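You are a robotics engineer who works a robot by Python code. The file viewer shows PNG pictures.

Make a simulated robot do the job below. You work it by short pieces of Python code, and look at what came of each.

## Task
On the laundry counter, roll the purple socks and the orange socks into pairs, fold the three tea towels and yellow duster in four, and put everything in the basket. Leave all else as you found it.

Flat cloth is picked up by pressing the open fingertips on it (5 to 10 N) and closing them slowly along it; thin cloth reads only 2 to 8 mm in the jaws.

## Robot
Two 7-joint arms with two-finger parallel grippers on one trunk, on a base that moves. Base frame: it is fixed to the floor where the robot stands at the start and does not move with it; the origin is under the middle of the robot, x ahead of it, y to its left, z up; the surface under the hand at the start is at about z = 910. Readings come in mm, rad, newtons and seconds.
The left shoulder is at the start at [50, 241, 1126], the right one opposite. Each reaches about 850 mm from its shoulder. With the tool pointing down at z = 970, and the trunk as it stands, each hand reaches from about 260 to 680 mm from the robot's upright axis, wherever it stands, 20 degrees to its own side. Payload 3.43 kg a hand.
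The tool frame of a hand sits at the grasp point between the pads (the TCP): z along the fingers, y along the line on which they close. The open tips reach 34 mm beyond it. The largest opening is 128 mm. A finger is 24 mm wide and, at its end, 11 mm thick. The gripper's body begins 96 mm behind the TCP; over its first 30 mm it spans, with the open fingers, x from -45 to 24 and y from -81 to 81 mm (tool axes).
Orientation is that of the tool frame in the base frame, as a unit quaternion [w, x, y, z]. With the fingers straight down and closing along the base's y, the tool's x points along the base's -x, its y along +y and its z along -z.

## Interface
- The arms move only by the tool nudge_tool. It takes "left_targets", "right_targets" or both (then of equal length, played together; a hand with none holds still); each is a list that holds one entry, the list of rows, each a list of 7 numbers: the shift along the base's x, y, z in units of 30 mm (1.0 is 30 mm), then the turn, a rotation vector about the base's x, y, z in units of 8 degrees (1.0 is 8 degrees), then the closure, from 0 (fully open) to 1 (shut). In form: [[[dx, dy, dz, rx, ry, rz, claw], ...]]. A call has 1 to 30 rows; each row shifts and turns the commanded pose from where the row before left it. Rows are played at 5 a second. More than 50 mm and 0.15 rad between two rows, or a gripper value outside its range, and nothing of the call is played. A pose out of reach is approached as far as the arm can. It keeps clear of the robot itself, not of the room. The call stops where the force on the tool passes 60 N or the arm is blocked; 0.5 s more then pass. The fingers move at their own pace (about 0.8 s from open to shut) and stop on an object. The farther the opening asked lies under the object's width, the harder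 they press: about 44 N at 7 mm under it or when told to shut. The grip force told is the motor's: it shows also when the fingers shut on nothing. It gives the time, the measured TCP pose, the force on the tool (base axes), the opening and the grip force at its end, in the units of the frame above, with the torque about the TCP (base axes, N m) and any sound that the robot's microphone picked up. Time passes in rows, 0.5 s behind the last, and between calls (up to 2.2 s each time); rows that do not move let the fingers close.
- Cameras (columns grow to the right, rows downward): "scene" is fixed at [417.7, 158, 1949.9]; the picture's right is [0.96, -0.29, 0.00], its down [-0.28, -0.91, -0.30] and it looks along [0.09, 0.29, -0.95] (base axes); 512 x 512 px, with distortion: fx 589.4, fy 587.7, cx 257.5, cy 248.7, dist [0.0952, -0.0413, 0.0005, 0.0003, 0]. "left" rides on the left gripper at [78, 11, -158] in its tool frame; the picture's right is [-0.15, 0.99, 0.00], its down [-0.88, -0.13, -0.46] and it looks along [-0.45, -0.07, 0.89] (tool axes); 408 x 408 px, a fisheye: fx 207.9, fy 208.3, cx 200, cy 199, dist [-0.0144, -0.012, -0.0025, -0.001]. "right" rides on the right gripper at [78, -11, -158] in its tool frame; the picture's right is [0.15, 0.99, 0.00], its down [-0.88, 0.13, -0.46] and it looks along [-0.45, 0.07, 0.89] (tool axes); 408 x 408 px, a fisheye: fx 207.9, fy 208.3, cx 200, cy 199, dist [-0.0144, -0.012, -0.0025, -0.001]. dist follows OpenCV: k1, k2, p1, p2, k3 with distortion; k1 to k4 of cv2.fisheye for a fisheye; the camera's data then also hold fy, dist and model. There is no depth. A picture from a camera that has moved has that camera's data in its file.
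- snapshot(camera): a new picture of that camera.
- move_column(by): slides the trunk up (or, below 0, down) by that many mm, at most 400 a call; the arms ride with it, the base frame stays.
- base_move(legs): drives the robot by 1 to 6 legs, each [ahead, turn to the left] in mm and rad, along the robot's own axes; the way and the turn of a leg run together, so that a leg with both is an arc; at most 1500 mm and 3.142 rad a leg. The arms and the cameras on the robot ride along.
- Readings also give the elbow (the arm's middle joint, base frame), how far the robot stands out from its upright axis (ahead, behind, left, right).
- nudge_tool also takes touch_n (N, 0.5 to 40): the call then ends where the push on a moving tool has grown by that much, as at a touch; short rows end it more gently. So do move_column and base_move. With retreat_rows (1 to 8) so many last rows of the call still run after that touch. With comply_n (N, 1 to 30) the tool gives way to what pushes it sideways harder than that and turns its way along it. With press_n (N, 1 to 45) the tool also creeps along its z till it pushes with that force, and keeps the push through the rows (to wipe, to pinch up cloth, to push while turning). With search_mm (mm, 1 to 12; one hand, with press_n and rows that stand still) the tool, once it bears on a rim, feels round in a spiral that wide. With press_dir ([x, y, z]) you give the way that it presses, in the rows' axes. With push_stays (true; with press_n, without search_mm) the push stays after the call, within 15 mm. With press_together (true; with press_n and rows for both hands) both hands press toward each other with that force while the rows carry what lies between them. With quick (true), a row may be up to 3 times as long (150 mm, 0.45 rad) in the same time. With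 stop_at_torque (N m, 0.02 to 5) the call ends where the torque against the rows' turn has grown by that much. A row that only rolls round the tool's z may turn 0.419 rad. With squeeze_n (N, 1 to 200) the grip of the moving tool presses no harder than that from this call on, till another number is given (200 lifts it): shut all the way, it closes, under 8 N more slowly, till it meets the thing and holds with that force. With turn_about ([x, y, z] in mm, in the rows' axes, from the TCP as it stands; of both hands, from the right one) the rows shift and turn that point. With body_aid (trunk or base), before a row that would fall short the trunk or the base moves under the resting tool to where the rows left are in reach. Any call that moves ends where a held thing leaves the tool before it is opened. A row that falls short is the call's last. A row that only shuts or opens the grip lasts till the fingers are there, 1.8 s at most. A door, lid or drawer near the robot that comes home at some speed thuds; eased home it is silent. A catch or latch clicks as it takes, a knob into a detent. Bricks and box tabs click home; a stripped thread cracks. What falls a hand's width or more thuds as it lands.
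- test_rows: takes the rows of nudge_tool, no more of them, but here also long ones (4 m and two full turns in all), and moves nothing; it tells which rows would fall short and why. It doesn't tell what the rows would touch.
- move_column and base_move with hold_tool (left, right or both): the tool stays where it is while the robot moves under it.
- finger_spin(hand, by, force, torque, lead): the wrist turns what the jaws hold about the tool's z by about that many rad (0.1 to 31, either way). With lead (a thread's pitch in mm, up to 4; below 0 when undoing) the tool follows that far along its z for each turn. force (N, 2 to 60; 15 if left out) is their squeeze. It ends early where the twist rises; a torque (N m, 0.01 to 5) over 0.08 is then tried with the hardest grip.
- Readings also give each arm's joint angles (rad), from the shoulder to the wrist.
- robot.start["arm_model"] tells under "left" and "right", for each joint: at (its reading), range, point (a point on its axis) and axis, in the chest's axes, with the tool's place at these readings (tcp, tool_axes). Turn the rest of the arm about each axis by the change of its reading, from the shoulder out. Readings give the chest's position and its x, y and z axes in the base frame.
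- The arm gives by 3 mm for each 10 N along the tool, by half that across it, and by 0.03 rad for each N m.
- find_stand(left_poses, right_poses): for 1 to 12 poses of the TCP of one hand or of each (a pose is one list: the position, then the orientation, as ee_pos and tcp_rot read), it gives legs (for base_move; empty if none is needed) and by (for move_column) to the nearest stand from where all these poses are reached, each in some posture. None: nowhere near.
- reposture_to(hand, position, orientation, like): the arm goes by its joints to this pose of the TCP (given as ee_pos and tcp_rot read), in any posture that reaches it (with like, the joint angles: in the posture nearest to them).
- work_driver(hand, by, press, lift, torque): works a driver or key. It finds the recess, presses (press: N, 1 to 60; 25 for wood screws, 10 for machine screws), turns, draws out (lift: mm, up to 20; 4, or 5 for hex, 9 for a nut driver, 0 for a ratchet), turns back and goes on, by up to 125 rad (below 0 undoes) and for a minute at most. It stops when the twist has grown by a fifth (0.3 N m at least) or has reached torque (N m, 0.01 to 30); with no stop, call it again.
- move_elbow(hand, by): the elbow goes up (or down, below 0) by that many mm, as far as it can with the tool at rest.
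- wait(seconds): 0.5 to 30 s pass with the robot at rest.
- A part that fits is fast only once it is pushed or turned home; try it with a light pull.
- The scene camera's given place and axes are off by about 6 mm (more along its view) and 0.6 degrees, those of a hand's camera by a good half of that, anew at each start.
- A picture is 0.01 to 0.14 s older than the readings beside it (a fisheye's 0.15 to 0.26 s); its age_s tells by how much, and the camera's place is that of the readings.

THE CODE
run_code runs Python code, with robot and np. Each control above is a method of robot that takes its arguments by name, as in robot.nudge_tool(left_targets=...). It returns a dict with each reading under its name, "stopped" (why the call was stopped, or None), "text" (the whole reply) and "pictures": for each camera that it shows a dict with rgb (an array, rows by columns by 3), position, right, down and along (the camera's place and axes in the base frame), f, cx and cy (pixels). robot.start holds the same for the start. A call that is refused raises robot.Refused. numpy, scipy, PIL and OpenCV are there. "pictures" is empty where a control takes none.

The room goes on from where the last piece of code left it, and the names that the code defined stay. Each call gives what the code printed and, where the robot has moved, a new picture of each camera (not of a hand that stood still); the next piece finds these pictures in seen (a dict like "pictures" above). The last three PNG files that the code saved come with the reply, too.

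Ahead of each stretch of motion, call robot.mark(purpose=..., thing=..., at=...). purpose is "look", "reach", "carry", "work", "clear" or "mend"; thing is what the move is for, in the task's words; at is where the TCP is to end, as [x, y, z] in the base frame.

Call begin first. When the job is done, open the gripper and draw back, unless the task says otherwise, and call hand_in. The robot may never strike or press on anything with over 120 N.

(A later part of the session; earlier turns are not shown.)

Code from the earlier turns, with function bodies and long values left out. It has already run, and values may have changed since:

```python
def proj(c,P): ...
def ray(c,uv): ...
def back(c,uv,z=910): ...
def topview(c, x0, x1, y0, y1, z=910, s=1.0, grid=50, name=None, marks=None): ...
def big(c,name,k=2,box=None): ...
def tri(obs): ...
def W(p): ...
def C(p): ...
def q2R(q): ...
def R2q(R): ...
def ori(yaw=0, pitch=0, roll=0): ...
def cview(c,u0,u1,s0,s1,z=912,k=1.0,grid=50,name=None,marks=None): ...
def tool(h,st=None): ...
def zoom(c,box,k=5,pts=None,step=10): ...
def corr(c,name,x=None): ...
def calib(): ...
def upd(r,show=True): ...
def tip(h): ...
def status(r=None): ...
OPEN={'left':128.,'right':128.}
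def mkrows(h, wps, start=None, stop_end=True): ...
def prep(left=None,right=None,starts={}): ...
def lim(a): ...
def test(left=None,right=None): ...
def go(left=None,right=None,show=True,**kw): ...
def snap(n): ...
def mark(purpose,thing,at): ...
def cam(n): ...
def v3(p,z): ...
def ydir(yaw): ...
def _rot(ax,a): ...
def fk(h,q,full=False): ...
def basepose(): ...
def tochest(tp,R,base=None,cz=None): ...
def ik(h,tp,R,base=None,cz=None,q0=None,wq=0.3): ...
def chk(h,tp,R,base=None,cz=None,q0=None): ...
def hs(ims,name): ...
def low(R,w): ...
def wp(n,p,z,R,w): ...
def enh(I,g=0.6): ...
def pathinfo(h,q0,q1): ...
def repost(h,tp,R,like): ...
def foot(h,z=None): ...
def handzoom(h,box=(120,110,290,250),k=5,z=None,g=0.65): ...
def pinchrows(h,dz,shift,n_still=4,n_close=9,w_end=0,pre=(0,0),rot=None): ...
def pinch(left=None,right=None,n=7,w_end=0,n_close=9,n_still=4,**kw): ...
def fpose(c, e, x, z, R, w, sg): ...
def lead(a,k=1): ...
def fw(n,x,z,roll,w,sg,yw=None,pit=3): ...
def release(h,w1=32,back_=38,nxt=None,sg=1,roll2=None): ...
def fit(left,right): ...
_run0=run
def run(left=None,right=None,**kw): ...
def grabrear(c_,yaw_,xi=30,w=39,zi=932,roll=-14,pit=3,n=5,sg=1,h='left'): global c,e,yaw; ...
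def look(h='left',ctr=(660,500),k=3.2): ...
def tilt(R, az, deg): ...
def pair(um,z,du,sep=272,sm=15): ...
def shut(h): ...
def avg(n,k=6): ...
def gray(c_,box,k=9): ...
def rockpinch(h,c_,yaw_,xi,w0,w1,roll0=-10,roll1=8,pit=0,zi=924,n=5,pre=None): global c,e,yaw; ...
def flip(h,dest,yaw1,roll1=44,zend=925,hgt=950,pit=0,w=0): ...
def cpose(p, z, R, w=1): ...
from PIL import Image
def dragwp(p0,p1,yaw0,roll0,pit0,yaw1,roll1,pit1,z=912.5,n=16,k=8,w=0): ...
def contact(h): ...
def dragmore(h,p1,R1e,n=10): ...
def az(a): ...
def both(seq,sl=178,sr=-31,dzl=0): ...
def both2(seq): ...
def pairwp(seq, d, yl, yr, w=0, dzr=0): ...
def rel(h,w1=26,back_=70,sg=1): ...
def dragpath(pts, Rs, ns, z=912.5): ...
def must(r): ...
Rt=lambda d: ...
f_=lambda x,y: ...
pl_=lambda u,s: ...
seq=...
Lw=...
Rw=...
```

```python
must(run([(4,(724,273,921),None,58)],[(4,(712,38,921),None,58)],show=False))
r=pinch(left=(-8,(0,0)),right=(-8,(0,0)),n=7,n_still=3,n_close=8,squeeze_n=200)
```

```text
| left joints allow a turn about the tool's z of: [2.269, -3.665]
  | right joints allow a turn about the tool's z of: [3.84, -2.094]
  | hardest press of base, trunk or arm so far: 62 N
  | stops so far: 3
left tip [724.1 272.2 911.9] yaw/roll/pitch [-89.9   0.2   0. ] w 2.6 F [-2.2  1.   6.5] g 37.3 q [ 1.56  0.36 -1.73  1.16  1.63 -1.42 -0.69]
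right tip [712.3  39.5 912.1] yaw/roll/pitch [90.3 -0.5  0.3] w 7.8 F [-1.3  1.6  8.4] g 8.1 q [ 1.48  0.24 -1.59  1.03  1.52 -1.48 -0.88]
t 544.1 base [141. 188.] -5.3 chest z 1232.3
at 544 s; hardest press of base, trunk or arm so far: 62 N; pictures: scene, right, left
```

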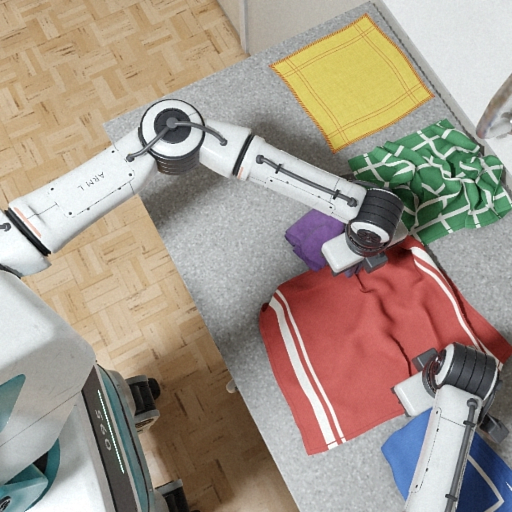

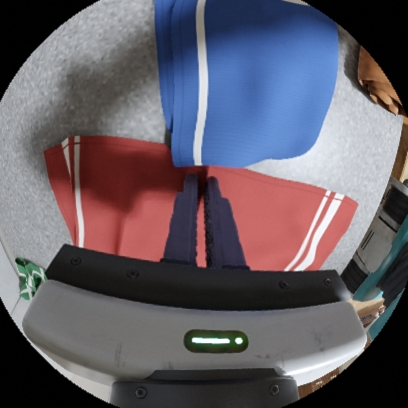

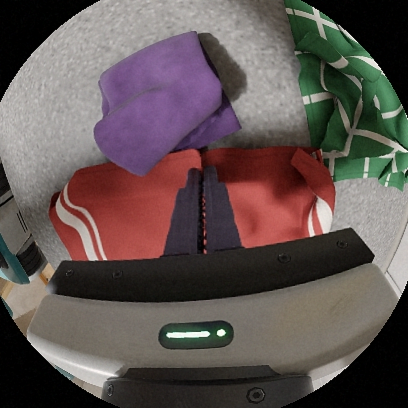

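```python
mark('work','red tea towel',(742,276,1145))
Lw=[(3,(718,264,926),ori(-90),0),(3,(712,264,980),ori(-90),0),(4,(720,272,1095),tilt(ori(-90),0,10),0),(4,(745,277,1148),tilt(ori(-90),0,20),0)]
Rw=[(3,(708,52,926),ori(90),0),(3,(706,48,980),ori(90),0),(4,(718,33,1095),tilt(ori(90),0,10),0),(4,(745,27,1148),tilt(ori(90),0,20),0)]
must(run(Lw,Rw))
for k in range(2):
  for n in ['left','right','scene']: snap(n)
hs([handzoom('left',(130,100,260,230),5),handzoom('right',(150,100,280,230),5),enh(cview(cam('scene'),640,860,-20,330,z=925,k=1.9),0.8)],'a.png')
```

```text
| left joints allow a turn about the tool's z of: [2.443, -3.491]
  | right joints allow a turn about the tool's z of: [3.84, -2.094]
  | hardest press of base, trunk or arm so far: 62 N
  | stops so far: 3
left tip [ 745.4  277.1 1144.8] yaw/roll/pitch [-90.6  20.1  -0.1] w 2.6 F [-1.  -0.  -2.1] g 38.0 q [ 1.95  0.48 -1.61  1.42  1.58 -1.58 -0.55]
right tip [ 745.3   25.5 1143.4] yaw/roll/pitch [ 89.7 -20.    0. ] w 2.3 F [-0.1  0.4 -1.6] g 40.7 q [ 1.84  0.37 -1.45  1.27  1.49 -1.61 -0.76]
t 547.4 base [141. 188.] -5.3 chest z 1232.3
at 548 s; hardest press of base, trunk or arm so far: 62 N; pictures: scene, right, left, a.png
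```

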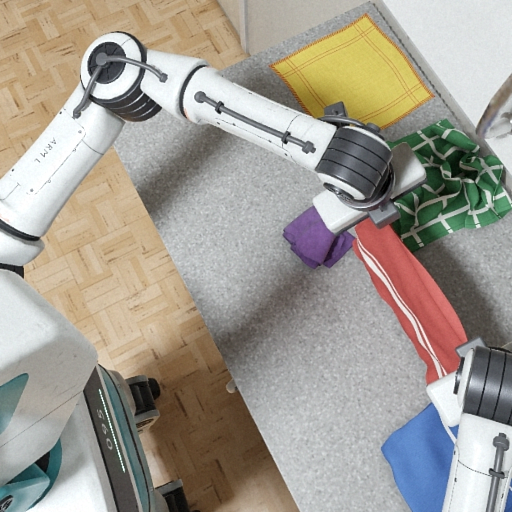

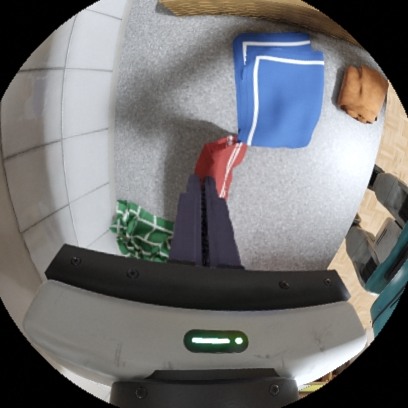

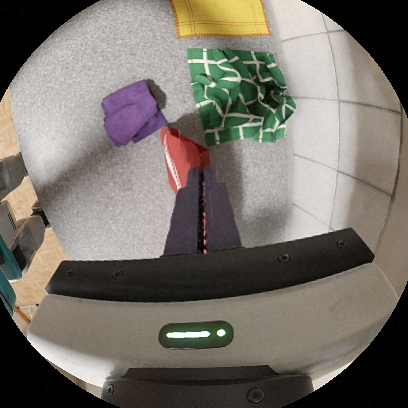

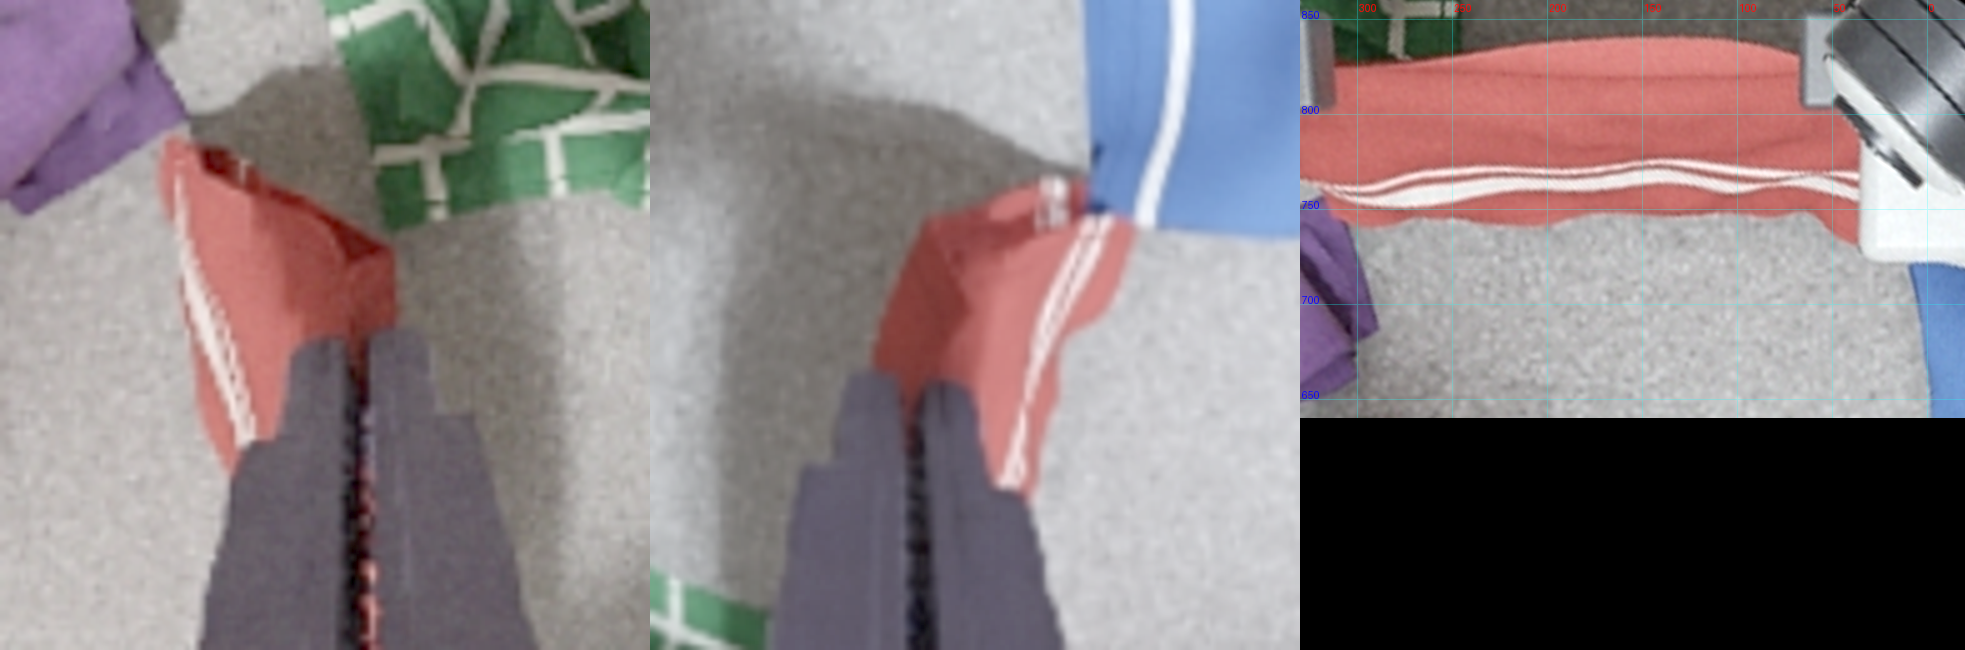

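```python
mark('work','red tea towel',(490,275,921))
seq=[(2,717,1128,20),(2,660,1111,20),(2,603,1090,19),(2,556,1046,18),(2,521,988,17),(2,498,944,16),(2,488,921,16)]
Lw=[(n,(u,275,z),tilt(ori(-90),0,t_),0) for n,u,z,t_ in seq]
Rw=[(n,(u,25,z),tilt(ori(90),0,t_),0) for n,u,z,t_ in seq]
must(run(Lw,Rw))
for n in ['left','right','scene']: snap(n)
hs([enh(cview(cam(n),430,780,-40,350,z=915,k=1.6),0.8) for n in ['left','right','scene']],'a.png')
```

```text
| left joints allow a turn about the tool's z of: [3.84, -2.793]
  | right joints allow a turn about the tool's z of: [3.316, -3.316]
  | hardest press of base, trunk or arm so far: 62 N
  | stops so far: 3
left tip [488.2 274.7 920.6] yaw/roll/pitch [-89.8  15.9   0.2] w 2.6 F [-0.4  0.7 -0.4] g 37.2 q [ 1.66  0.59 -1.88  2.42  1.16 -1.44  0.41]
right tip [487.6  25.7 920.9] yaw/roll/pitch [ 90.1 -15.6  -0.3] w 2.3 F [ 0.4 -1.6  0.7] g 40.9 q [ 1.49  0.74 -1.71  2.39  1.12 -1.49  0.02]
t 551.3 base [141. 188.] -5.3 chest z 1232.3
at 552 s; hardest press of base, trunk or arm so far: 62 N; pictures: scene, right, left, a.png
```

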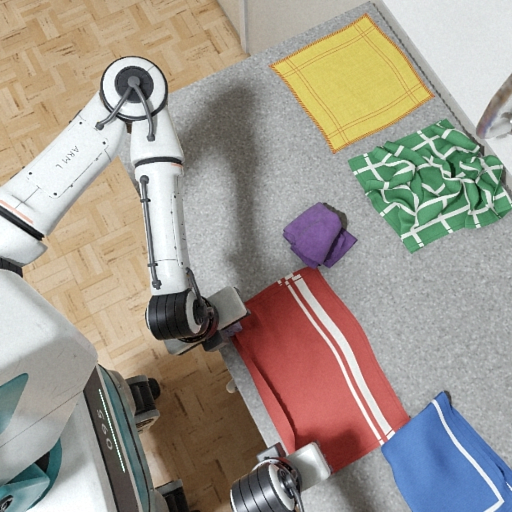

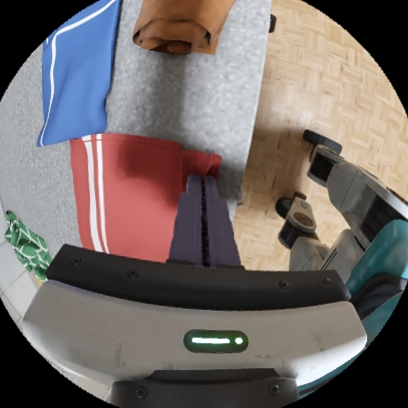

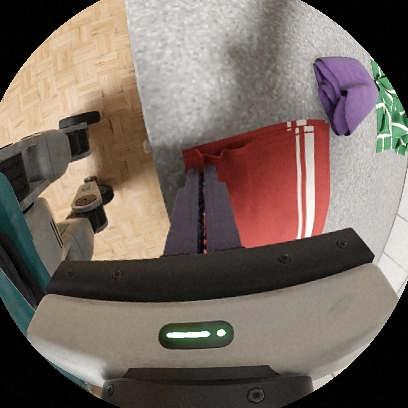

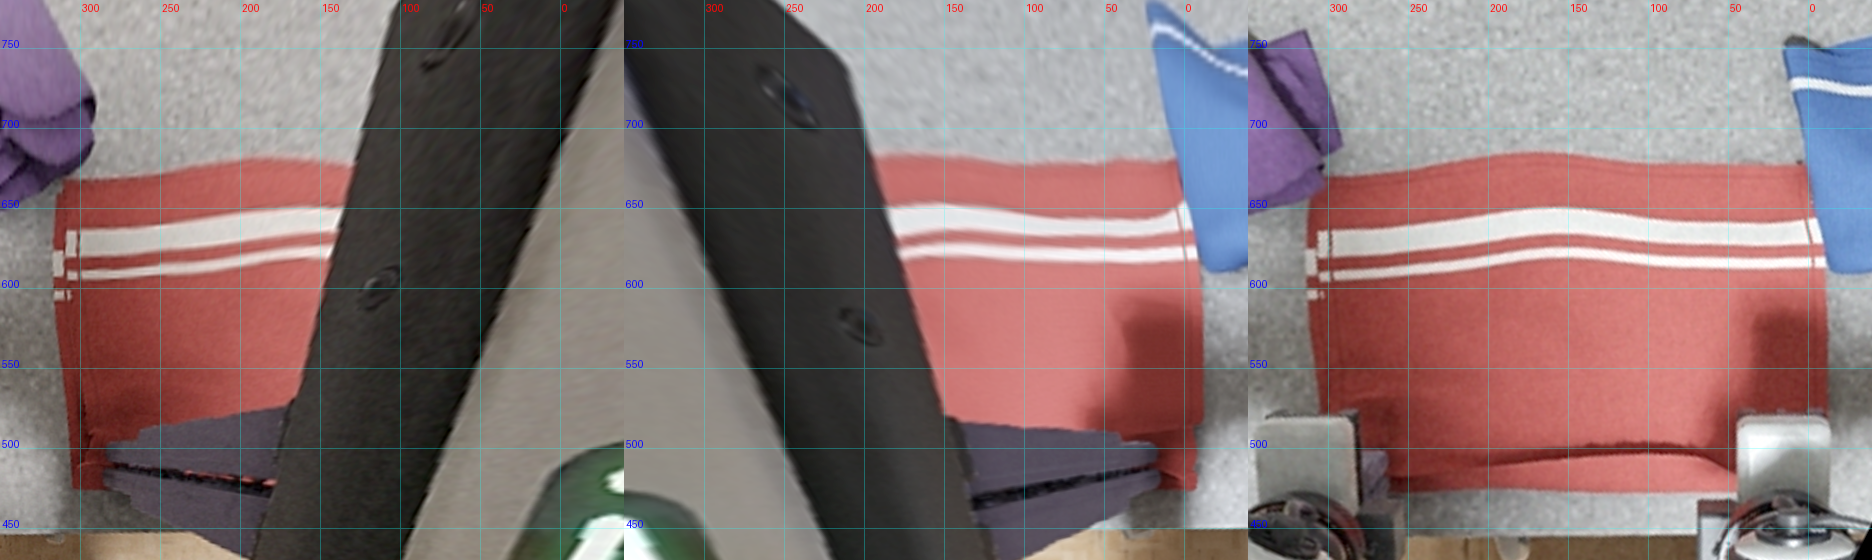

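```python
mark('mend','red tea towel',(640,275,1085))
def sweep(seq,sl=275,sr=25):
    return [(n,(u,sl,z),tilt(ori(-90),0,t_),0) for n,u,z,t_ in seq],[(n,(u,sr,z),tilt(ori(90),0,t_),0) for n,u,z,t_ in seq]
must(run(*sweep([(5,600,1040,12),(5,690,1132,10),(3,725,1136,10),(4,700,1114,8),(4,668,1096,6),(4,630,1082,5)])))
for n in ['left','right','scene']: snap(n)
hs([handzoom('left',(150,80,280,220),5),handzoom('right',(130,80,260,220),5),enh(cview(cam('scene'),600,820,-20,330,z=913,k=1.9),0.8)],'a.png')
```

```text
| left joints allow a turn about the tool's z of: [2.618, -3.665]
  | right joints allow a turn about the tool's z of: [3.491, -2.443]
  | hardest press of base, trunk or arm so far: 62 N
  | stops so far: 3
left tip [ 630.2  275.8 1081.8] yaw/roll/pitch [-89.9   4.6  -0. ] w 2.6 F [ 0.6  1.4 -1.9] g 36.9 q [ 1.89  0.56 -1.61  1.69  1.78 -1.64 -0.35]
right tip [ 630.4   24.7 1082.2] yaw/roll/pitch [89.7 -5.  -0.1] w 2.3 F [-0.3 -0.5 -0.2] g 41.2 q [ 1.76  0.5  -1.46  1.58  1.66 -1.73 -0.57]
t 557.0 base [141. 188.] -5.3 chest z 1232.3
at 557 s; hardest press of base, trunk or arm so far: 62 N; pictures: scene, right, left, a.png
```

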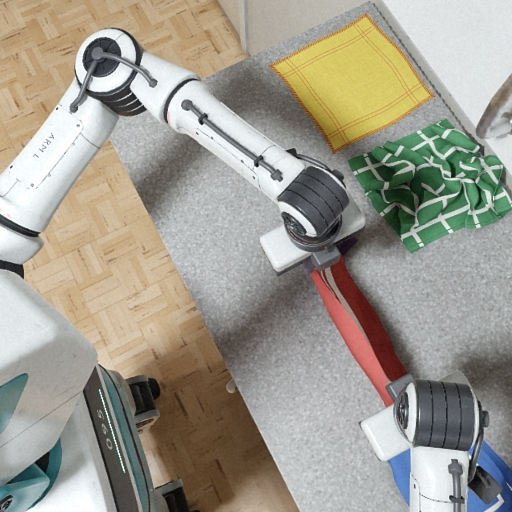

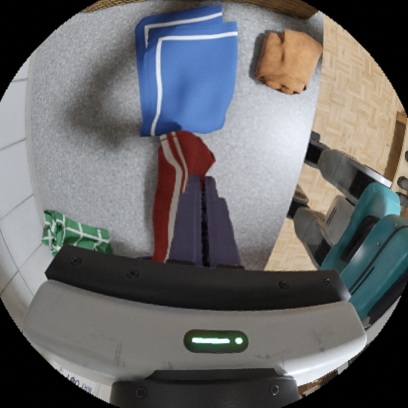

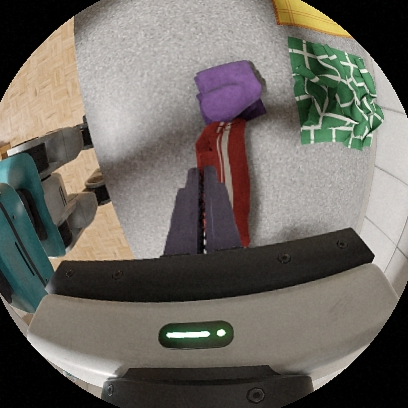

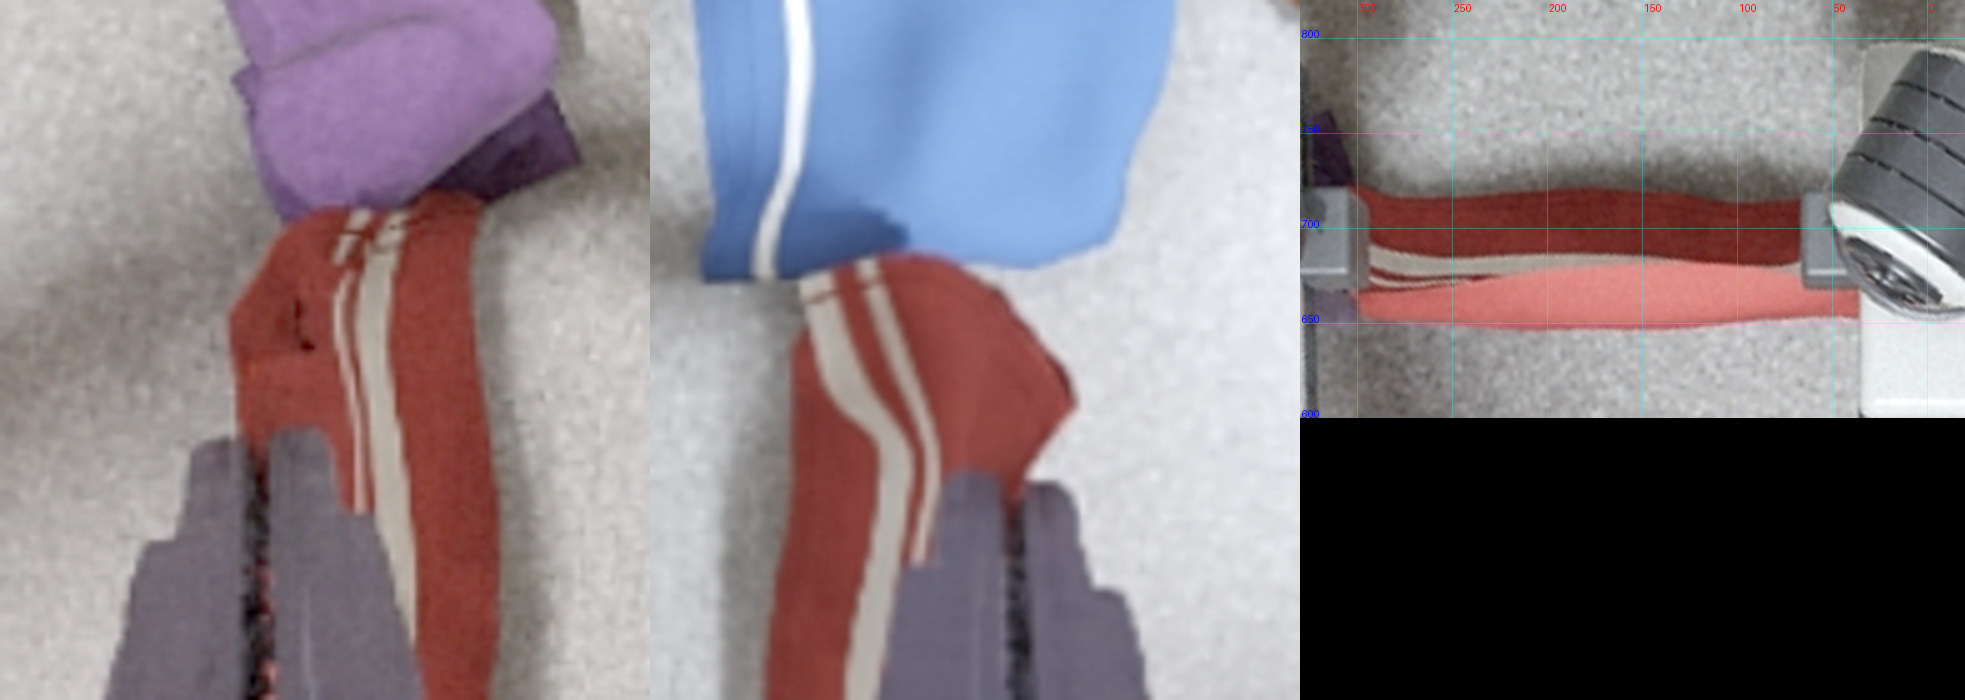

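```python
mark('work','red tea towel',(492,275,921))
must(run(*sweep([(4,578,1040,8),(4,533,985,12),(4,503,940,15),(3,490,921,16)])))
for n in ['left','right','scene']: avg(n,2)
hs([enh(cview(cam(n),430,780,-40,350,z=915,k=1.6),0.8) for n in ['left','right','scene']],'a.png')
```

```text
| left joints allow a turn about the tool's z of: [3.84, -2.793]
  | right joints allow a turn about the tool's z of: [3.316, -3.316]
  | hardest press of base, trunk or arm so far: 62 N
  | stops so far: 3
left tip [489.9 274.8 921.3] yaw/roll/pitch [-90.1  16.3   0.1] w 2.6 F [-0.3 -0.3 -0.2] g 37.5 q [ 1.68  0.58 -1.89  2.42  1.16 -1.44  0.41]
right tip [490.1  25.5 921.1] yaw/roll/pitch [ 90.2 -16.3   0. ] w 2.3 F [ 0.8 -0.8  0.1] g 41.3 q [ 1.49  0.75 -1.71  2.39  1.1  -1.48  0.01]
t 560.6 base [141. 188.] -5.3 chest z 1232.3
at 561 s; hardest press of base, trunk or arm so far: 62 N; pictures: scene, right, left, a.png
```

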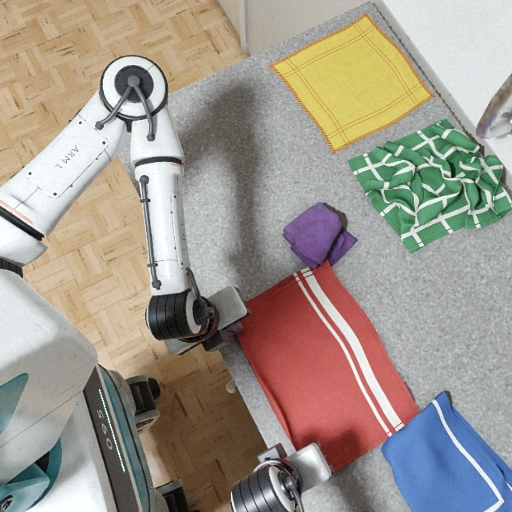

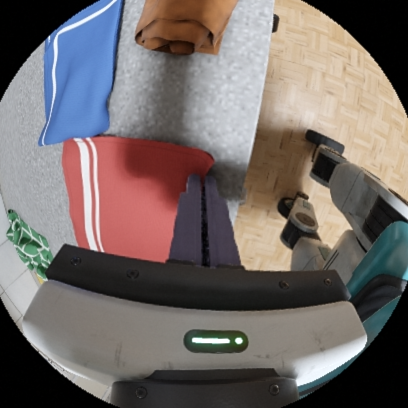

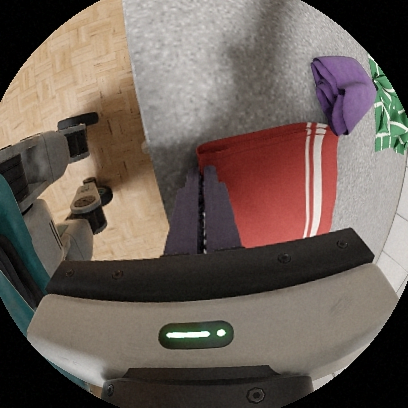

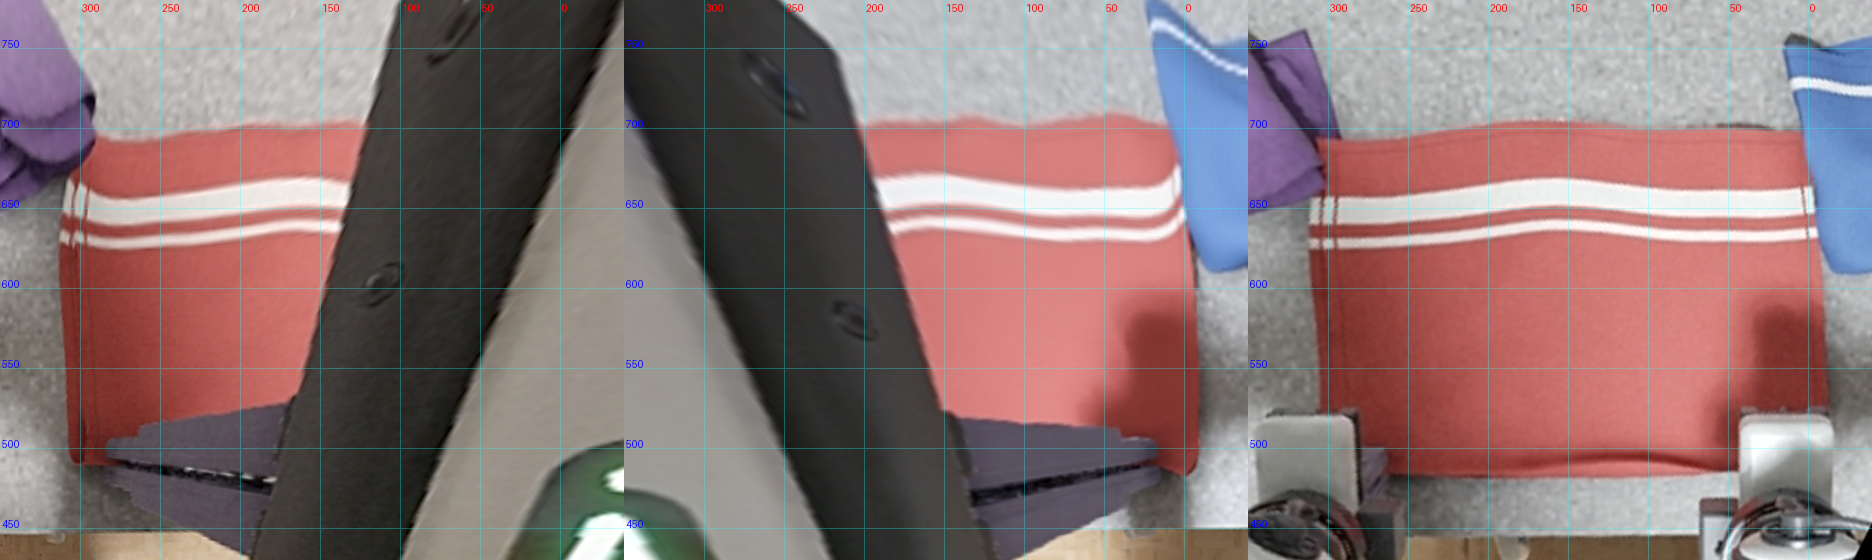

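```python
import inspect
status()
```

```text
left tip [489.9 274.8 921.3] yaw/roll/pitch [-90.1  16.3   0.1] w 2.6 F [-0.3 -0.3 -0.2] g 37.5 q [ 1.68  0.58 -1.89  2.42  1.16 -1.44  0.41]
right tip [490.1  25.5 921.1] yaw/roll/pitch [ 90.2 -16.3   0. ] w 2.3 F [ 0.8 -0.8  0.1] g 41.3 q [ 1.49  0.75 -1.71  2.39  1.1  -1.48  0.01]
t 560.6 base [141. 188.] -5.3 chest z 1232.3
at 561 s; hardest press of base, trunk or arm so far: 62 N; pictures: none, as the robot has not moved
```

```python
c=avg('scene',6); c=cam('scene')
I=cview(c,420,1080,-620,800,z=913,k=1.2,grid=50); I.save('a.png')
Image.fromarray(c['rgb']).resize((1024,1024),Image.BICUBIC).save('b.png')
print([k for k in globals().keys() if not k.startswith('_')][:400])
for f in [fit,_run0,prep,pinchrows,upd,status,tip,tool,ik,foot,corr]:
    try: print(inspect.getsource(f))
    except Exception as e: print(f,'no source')
```

```text
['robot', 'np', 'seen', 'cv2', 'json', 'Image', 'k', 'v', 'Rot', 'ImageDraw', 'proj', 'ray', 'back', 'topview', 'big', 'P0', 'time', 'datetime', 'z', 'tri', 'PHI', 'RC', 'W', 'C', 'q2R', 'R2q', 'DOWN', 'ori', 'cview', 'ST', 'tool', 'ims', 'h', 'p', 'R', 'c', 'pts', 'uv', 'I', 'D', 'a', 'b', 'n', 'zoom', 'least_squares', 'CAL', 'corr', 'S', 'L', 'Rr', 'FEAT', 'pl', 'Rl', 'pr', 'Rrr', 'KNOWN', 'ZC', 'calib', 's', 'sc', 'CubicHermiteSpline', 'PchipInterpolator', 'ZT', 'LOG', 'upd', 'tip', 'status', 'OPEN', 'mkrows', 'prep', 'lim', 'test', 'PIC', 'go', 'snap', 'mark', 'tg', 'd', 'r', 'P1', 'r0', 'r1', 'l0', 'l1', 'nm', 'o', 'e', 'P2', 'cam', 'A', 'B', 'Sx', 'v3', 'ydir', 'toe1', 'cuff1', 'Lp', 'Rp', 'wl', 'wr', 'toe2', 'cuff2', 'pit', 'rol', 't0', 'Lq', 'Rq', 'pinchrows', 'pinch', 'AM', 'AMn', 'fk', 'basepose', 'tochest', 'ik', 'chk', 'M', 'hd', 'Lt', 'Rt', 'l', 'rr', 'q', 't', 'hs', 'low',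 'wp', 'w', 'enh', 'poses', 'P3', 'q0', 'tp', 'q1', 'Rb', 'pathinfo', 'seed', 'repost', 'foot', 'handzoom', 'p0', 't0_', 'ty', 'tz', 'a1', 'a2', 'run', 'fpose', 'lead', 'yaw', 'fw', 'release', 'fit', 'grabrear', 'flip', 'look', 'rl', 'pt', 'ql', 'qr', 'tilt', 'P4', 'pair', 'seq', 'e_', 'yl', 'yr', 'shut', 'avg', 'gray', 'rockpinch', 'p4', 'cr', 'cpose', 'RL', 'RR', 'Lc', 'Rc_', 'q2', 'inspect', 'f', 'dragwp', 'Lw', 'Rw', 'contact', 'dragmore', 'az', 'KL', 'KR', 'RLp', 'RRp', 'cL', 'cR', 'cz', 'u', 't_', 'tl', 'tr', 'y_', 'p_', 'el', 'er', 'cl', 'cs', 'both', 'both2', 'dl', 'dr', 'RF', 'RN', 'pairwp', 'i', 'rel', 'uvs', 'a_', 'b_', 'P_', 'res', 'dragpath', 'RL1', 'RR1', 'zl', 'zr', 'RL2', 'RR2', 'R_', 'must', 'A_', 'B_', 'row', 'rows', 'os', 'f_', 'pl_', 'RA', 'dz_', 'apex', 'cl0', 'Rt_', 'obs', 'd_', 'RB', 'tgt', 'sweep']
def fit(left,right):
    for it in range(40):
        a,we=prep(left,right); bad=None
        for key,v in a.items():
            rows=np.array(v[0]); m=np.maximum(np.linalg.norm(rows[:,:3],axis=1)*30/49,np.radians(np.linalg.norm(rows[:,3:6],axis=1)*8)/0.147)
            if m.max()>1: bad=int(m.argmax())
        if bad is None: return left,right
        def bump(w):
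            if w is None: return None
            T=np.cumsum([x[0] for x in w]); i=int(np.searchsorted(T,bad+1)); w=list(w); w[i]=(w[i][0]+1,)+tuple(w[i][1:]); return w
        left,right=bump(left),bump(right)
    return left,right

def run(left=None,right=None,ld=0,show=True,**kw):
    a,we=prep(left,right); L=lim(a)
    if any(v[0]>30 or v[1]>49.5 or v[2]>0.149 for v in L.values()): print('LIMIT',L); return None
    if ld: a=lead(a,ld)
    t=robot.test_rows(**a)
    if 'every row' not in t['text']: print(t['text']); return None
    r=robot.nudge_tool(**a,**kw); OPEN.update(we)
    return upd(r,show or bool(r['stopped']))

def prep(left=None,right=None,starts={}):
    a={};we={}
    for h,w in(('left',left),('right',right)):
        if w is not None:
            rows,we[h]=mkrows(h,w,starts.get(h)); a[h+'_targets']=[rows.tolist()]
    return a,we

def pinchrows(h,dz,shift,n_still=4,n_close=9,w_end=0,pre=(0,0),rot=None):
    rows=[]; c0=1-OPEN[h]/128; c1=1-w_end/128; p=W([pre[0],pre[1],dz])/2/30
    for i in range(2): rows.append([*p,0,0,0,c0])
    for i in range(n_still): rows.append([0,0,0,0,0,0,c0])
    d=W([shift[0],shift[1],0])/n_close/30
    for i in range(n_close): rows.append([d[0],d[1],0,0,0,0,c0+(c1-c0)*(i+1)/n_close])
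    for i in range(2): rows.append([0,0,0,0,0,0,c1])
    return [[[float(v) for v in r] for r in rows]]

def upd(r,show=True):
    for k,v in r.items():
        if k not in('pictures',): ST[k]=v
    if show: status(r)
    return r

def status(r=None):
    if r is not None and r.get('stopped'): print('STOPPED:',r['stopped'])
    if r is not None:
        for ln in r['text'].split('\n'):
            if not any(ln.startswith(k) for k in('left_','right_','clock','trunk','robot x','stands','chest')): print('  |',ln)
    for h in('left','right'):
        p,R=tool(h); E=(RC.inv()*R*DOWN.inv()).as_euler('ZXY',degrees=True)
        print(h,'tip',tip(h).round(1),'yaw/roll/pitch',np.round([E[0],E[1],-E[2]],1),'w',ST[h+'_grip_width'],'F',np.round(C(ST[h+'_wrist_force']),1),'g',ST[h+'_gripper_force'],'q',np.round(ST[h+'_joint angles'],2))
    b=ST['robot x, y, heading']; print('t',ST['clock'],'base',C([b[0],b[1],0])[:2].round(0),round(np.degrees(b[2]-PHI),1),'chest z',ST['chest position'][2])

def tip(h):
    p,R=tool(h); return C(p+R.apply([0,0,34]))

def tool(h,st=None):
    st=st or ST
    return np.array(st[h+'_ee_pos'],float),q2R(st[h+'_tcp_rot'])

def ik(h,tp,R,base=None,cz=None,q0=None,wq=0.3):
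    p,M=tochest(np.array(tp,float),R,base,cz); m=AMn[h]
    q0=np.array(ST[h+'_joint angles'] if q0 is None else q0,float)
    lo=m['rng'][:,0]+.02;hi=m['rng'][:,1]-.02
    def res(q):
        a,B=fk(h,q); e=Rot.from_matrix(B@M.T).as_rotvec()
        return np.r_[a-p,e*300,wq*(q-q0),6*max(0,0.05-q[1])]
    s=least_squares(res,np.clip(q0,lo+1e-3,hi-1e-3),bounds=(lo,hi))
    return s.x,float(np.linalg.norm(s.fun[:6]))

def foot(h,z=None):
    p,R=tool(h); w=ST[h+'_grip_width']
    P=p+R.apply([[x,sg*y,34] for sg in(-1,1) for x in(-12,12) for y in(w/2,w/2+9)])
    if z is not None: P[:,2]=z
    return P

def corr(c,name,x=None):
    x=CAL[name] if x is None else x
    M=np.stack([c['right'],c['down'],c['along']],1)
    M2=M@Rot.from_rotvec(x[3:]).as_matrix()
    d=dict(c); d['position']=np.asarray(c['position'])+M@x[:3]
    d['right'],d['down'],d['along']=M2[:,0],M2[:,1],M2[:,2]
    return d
at 561 s; hardest press of base, trunk or arm so far: 62 N; pictures: a.png, b.png
```

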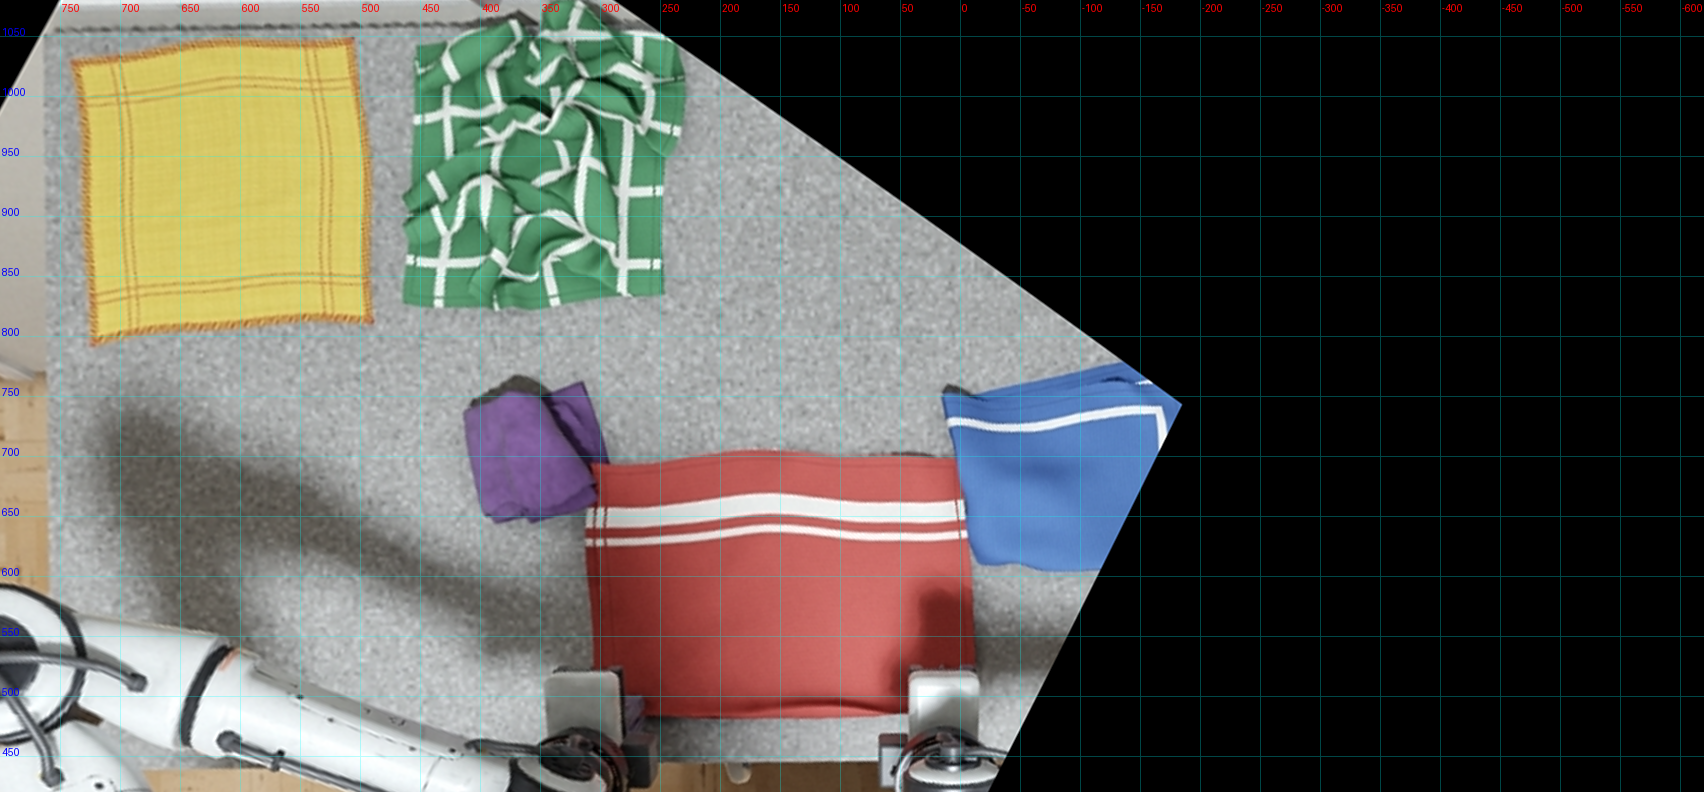

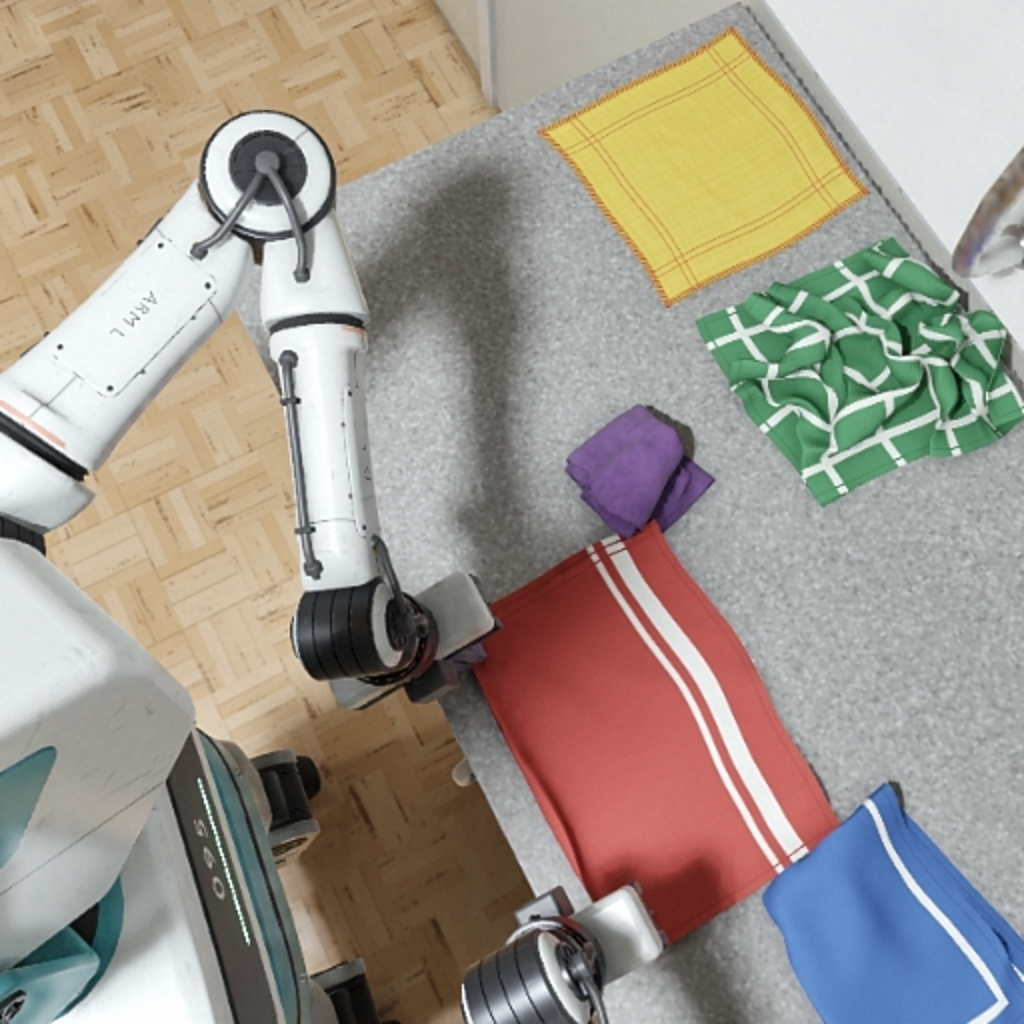

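```python
OPEN['left']=2.3; OPEN['right']=2.3
tl,tr=tip('left'),tip('right')
Lw=[(4,tl+[-14,0,-1],None,34),(3,tl+[-22,0,42],None,44),(8,(570,225,985),tilt(ori(-135),0,8),58),(8,(648,149,955),ori(-180),62),(3,(650,149,931),ori(-180),62)]
Rw=[(4,tr+[-14,0,-1],None,34),(3,tr+[-22,0,42],None,44),(8,(480,70,985),tilt(ori(45),0,8),58),(8,(494,149,955),ori(0),62),(3,(495,149,931),ori(0),62)]
Lw,Rw=fit(Lw,Rw)
t=test(left=Lw,right=Rw)
```

```text
{'left_targets': (26, 19.8, 0.132), 'right_targets': (26, 19.8, 0.133)}
every row is in reach
at 561 s; hardest press of base, trunk or arm so far: 62 N; pictures: scene
```

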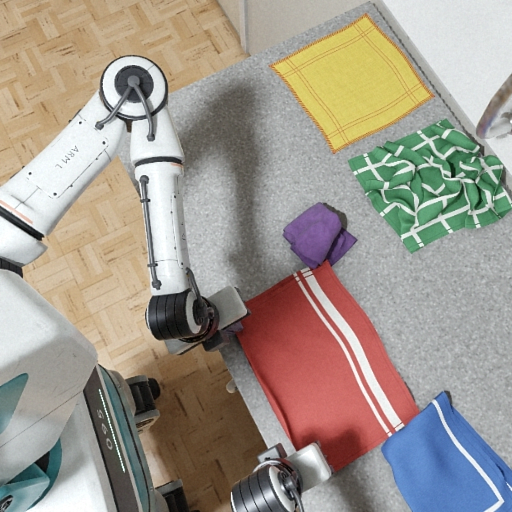

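```python
mark('reach','red tea towel',(650,149,931))
r=must(run(left=Lw,right=Rw,ld=1))
c=avg('scene',4); c=cam('scene')
A=cview(c,420,800,-100,450,z=913,k=1.6,grid=50)
avg('left',4);avg('right',4)
hs([A],'a.png')
hs([handzoom('left',(60,60,350,300),3,913),handzoom('right',(60,60,350,300),3,913)],'b.png')
```

```text
| left joints allow a turn about the tool's z of: [1.047, -4.887]
  | right joints allow a turn about the tool's z of: [1.571, -4.538]
  | hardest press of base, trunk or arm so far: 62 N
  | stops so far: 3
left tip [650.3 149.2 930.8] yaw/roll/pitch [-180.     0.    -0.2] w 61.6 F [-0.3  1.6 -1.2] g 0.1 q [ 1.6   0.14 -1.72  1.27  1.64 -1.44 -1.93]
right tip [494.7 148.5 930.9] yaw/roll/pitch [ 0.  -0.1  0.3] w 60.8 F [ 0.1 -0.   0.9] g 0.1 q [ 1.47  0.28 -1.57  1.92  1.46 -1.58  1.54]
t 566.5 base [141. 188.] -5.3 chest z 1232.3
at 566 s; hardest press of base, trunk or arm so far: 62 N; pictures: scene, right, left, a.png, b.png
```

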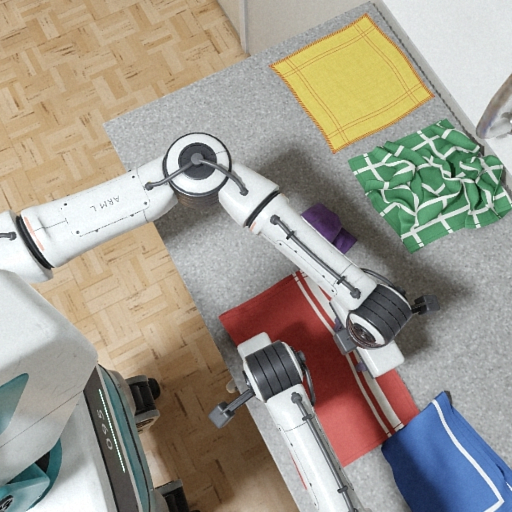

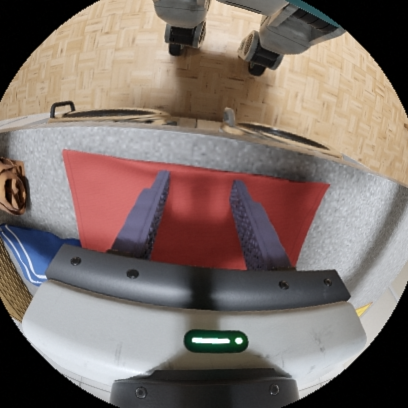

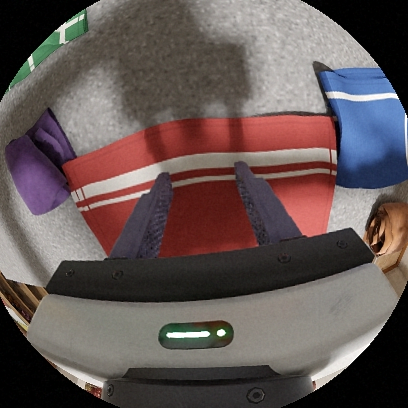

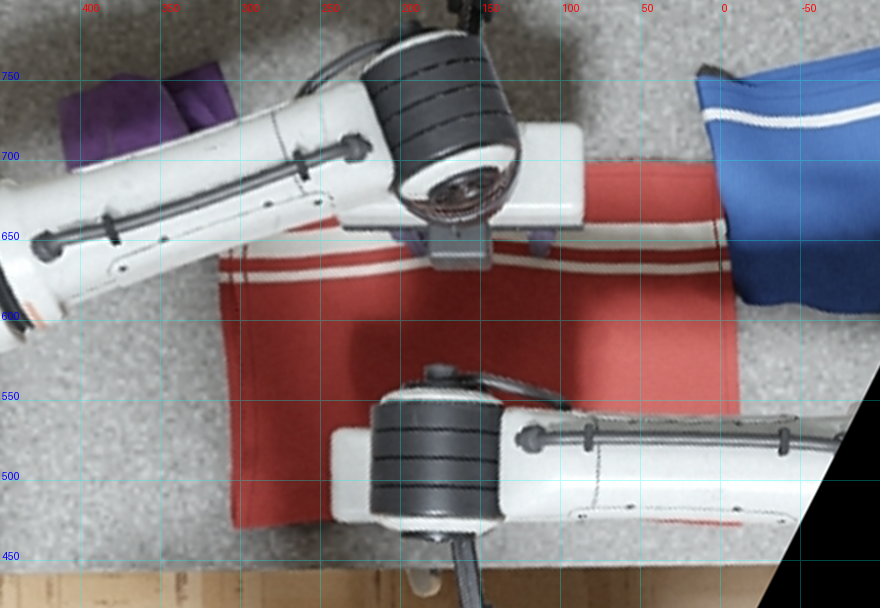

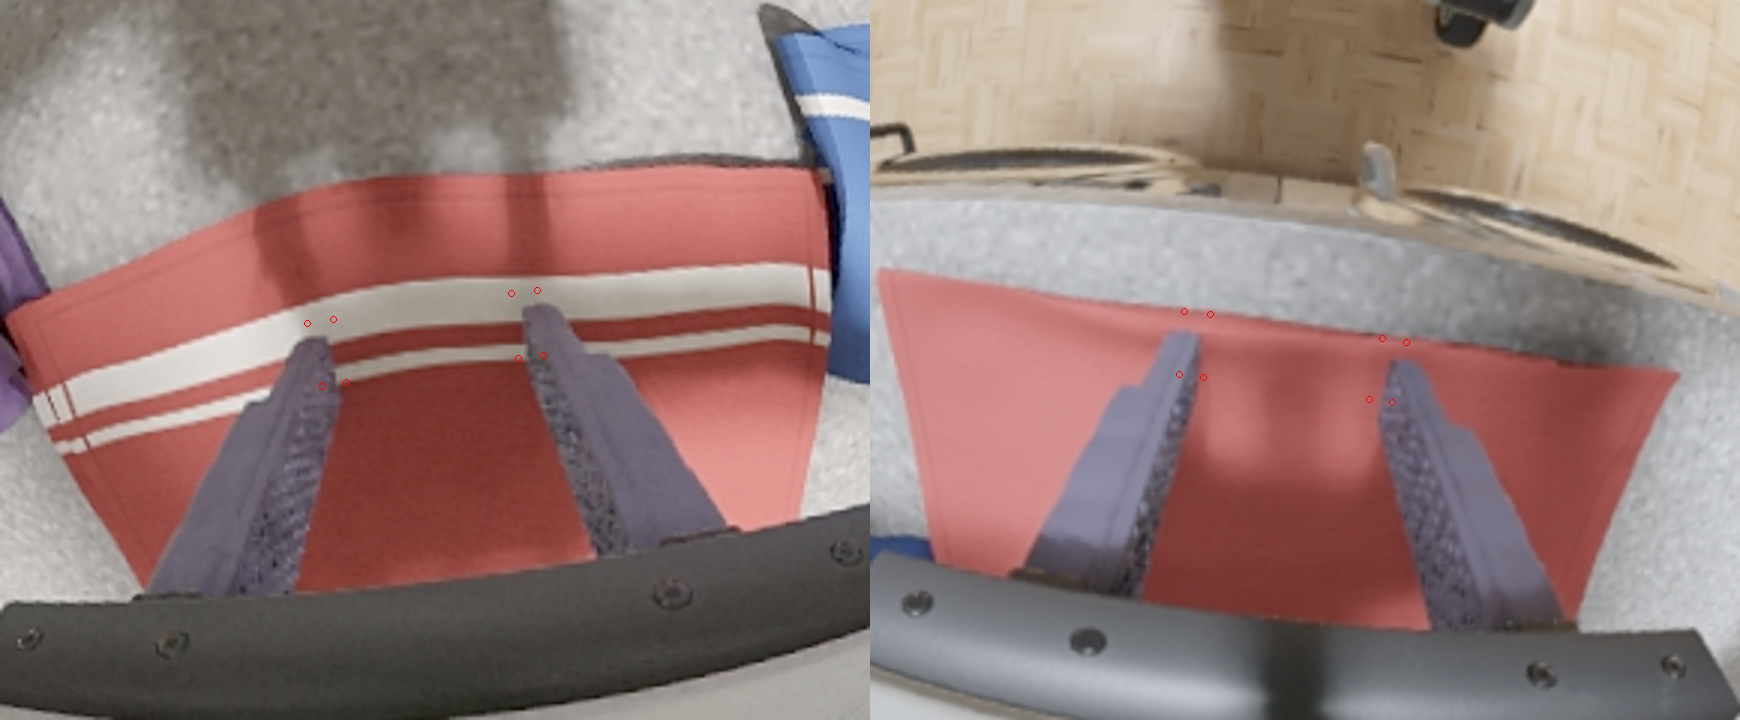

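```python
mark('work','red tea towel',(650,149,913))
r=pinch(left=(-15,(0,0)),right=(-15,(0,0),(2,0)),n=7,n_still=4,n_close=10,squeeze_n=200)
c=avg('scene',4); c=cam('scene')
A=cview(c,420,800,-100,450,z=913,k=1.6,grid=50)
avg('left',4);avg('right',4)
hs([A],'a.png')
hs([handzoom('left',(40,60,350,300),3),handzoom('right',(40,60,350,300),3)],'b.png')
```

```text
| left joints allow a turn about the tool's z of: [1.047, -4.887]
  | right joints allow a turn about the tool's z of: [1.571, -4.538]
  | hardest press of base, trunk or arm so far: 62 N
  | stops so far: 3
left tip [650.2 148.6 912.2] yaw/roll/pitch [-179.9   -0.2   -0.4] w 2.1 F [0.  2.1 6.8] g 44.2 q [ 1.56  0.13 -1.73  1.26  1.6  -1.42 -1.92]
right tip [496.6 150.4 914. ] yaw/roll/pitch [0.  0.7 0.4] w 2.6 F [-0.3  1.8  8.2] g 19.5 q [ 1.43  0.29 -1.59  1.91  1.42 -1.55  1.53]
t 570.8 base [141. 188.] -5.3 chest z 1232.4
at 571 s; hardest press of base, trunk or arm so far: 62 N; pictures: scene, right, left, a.png, b.png
```

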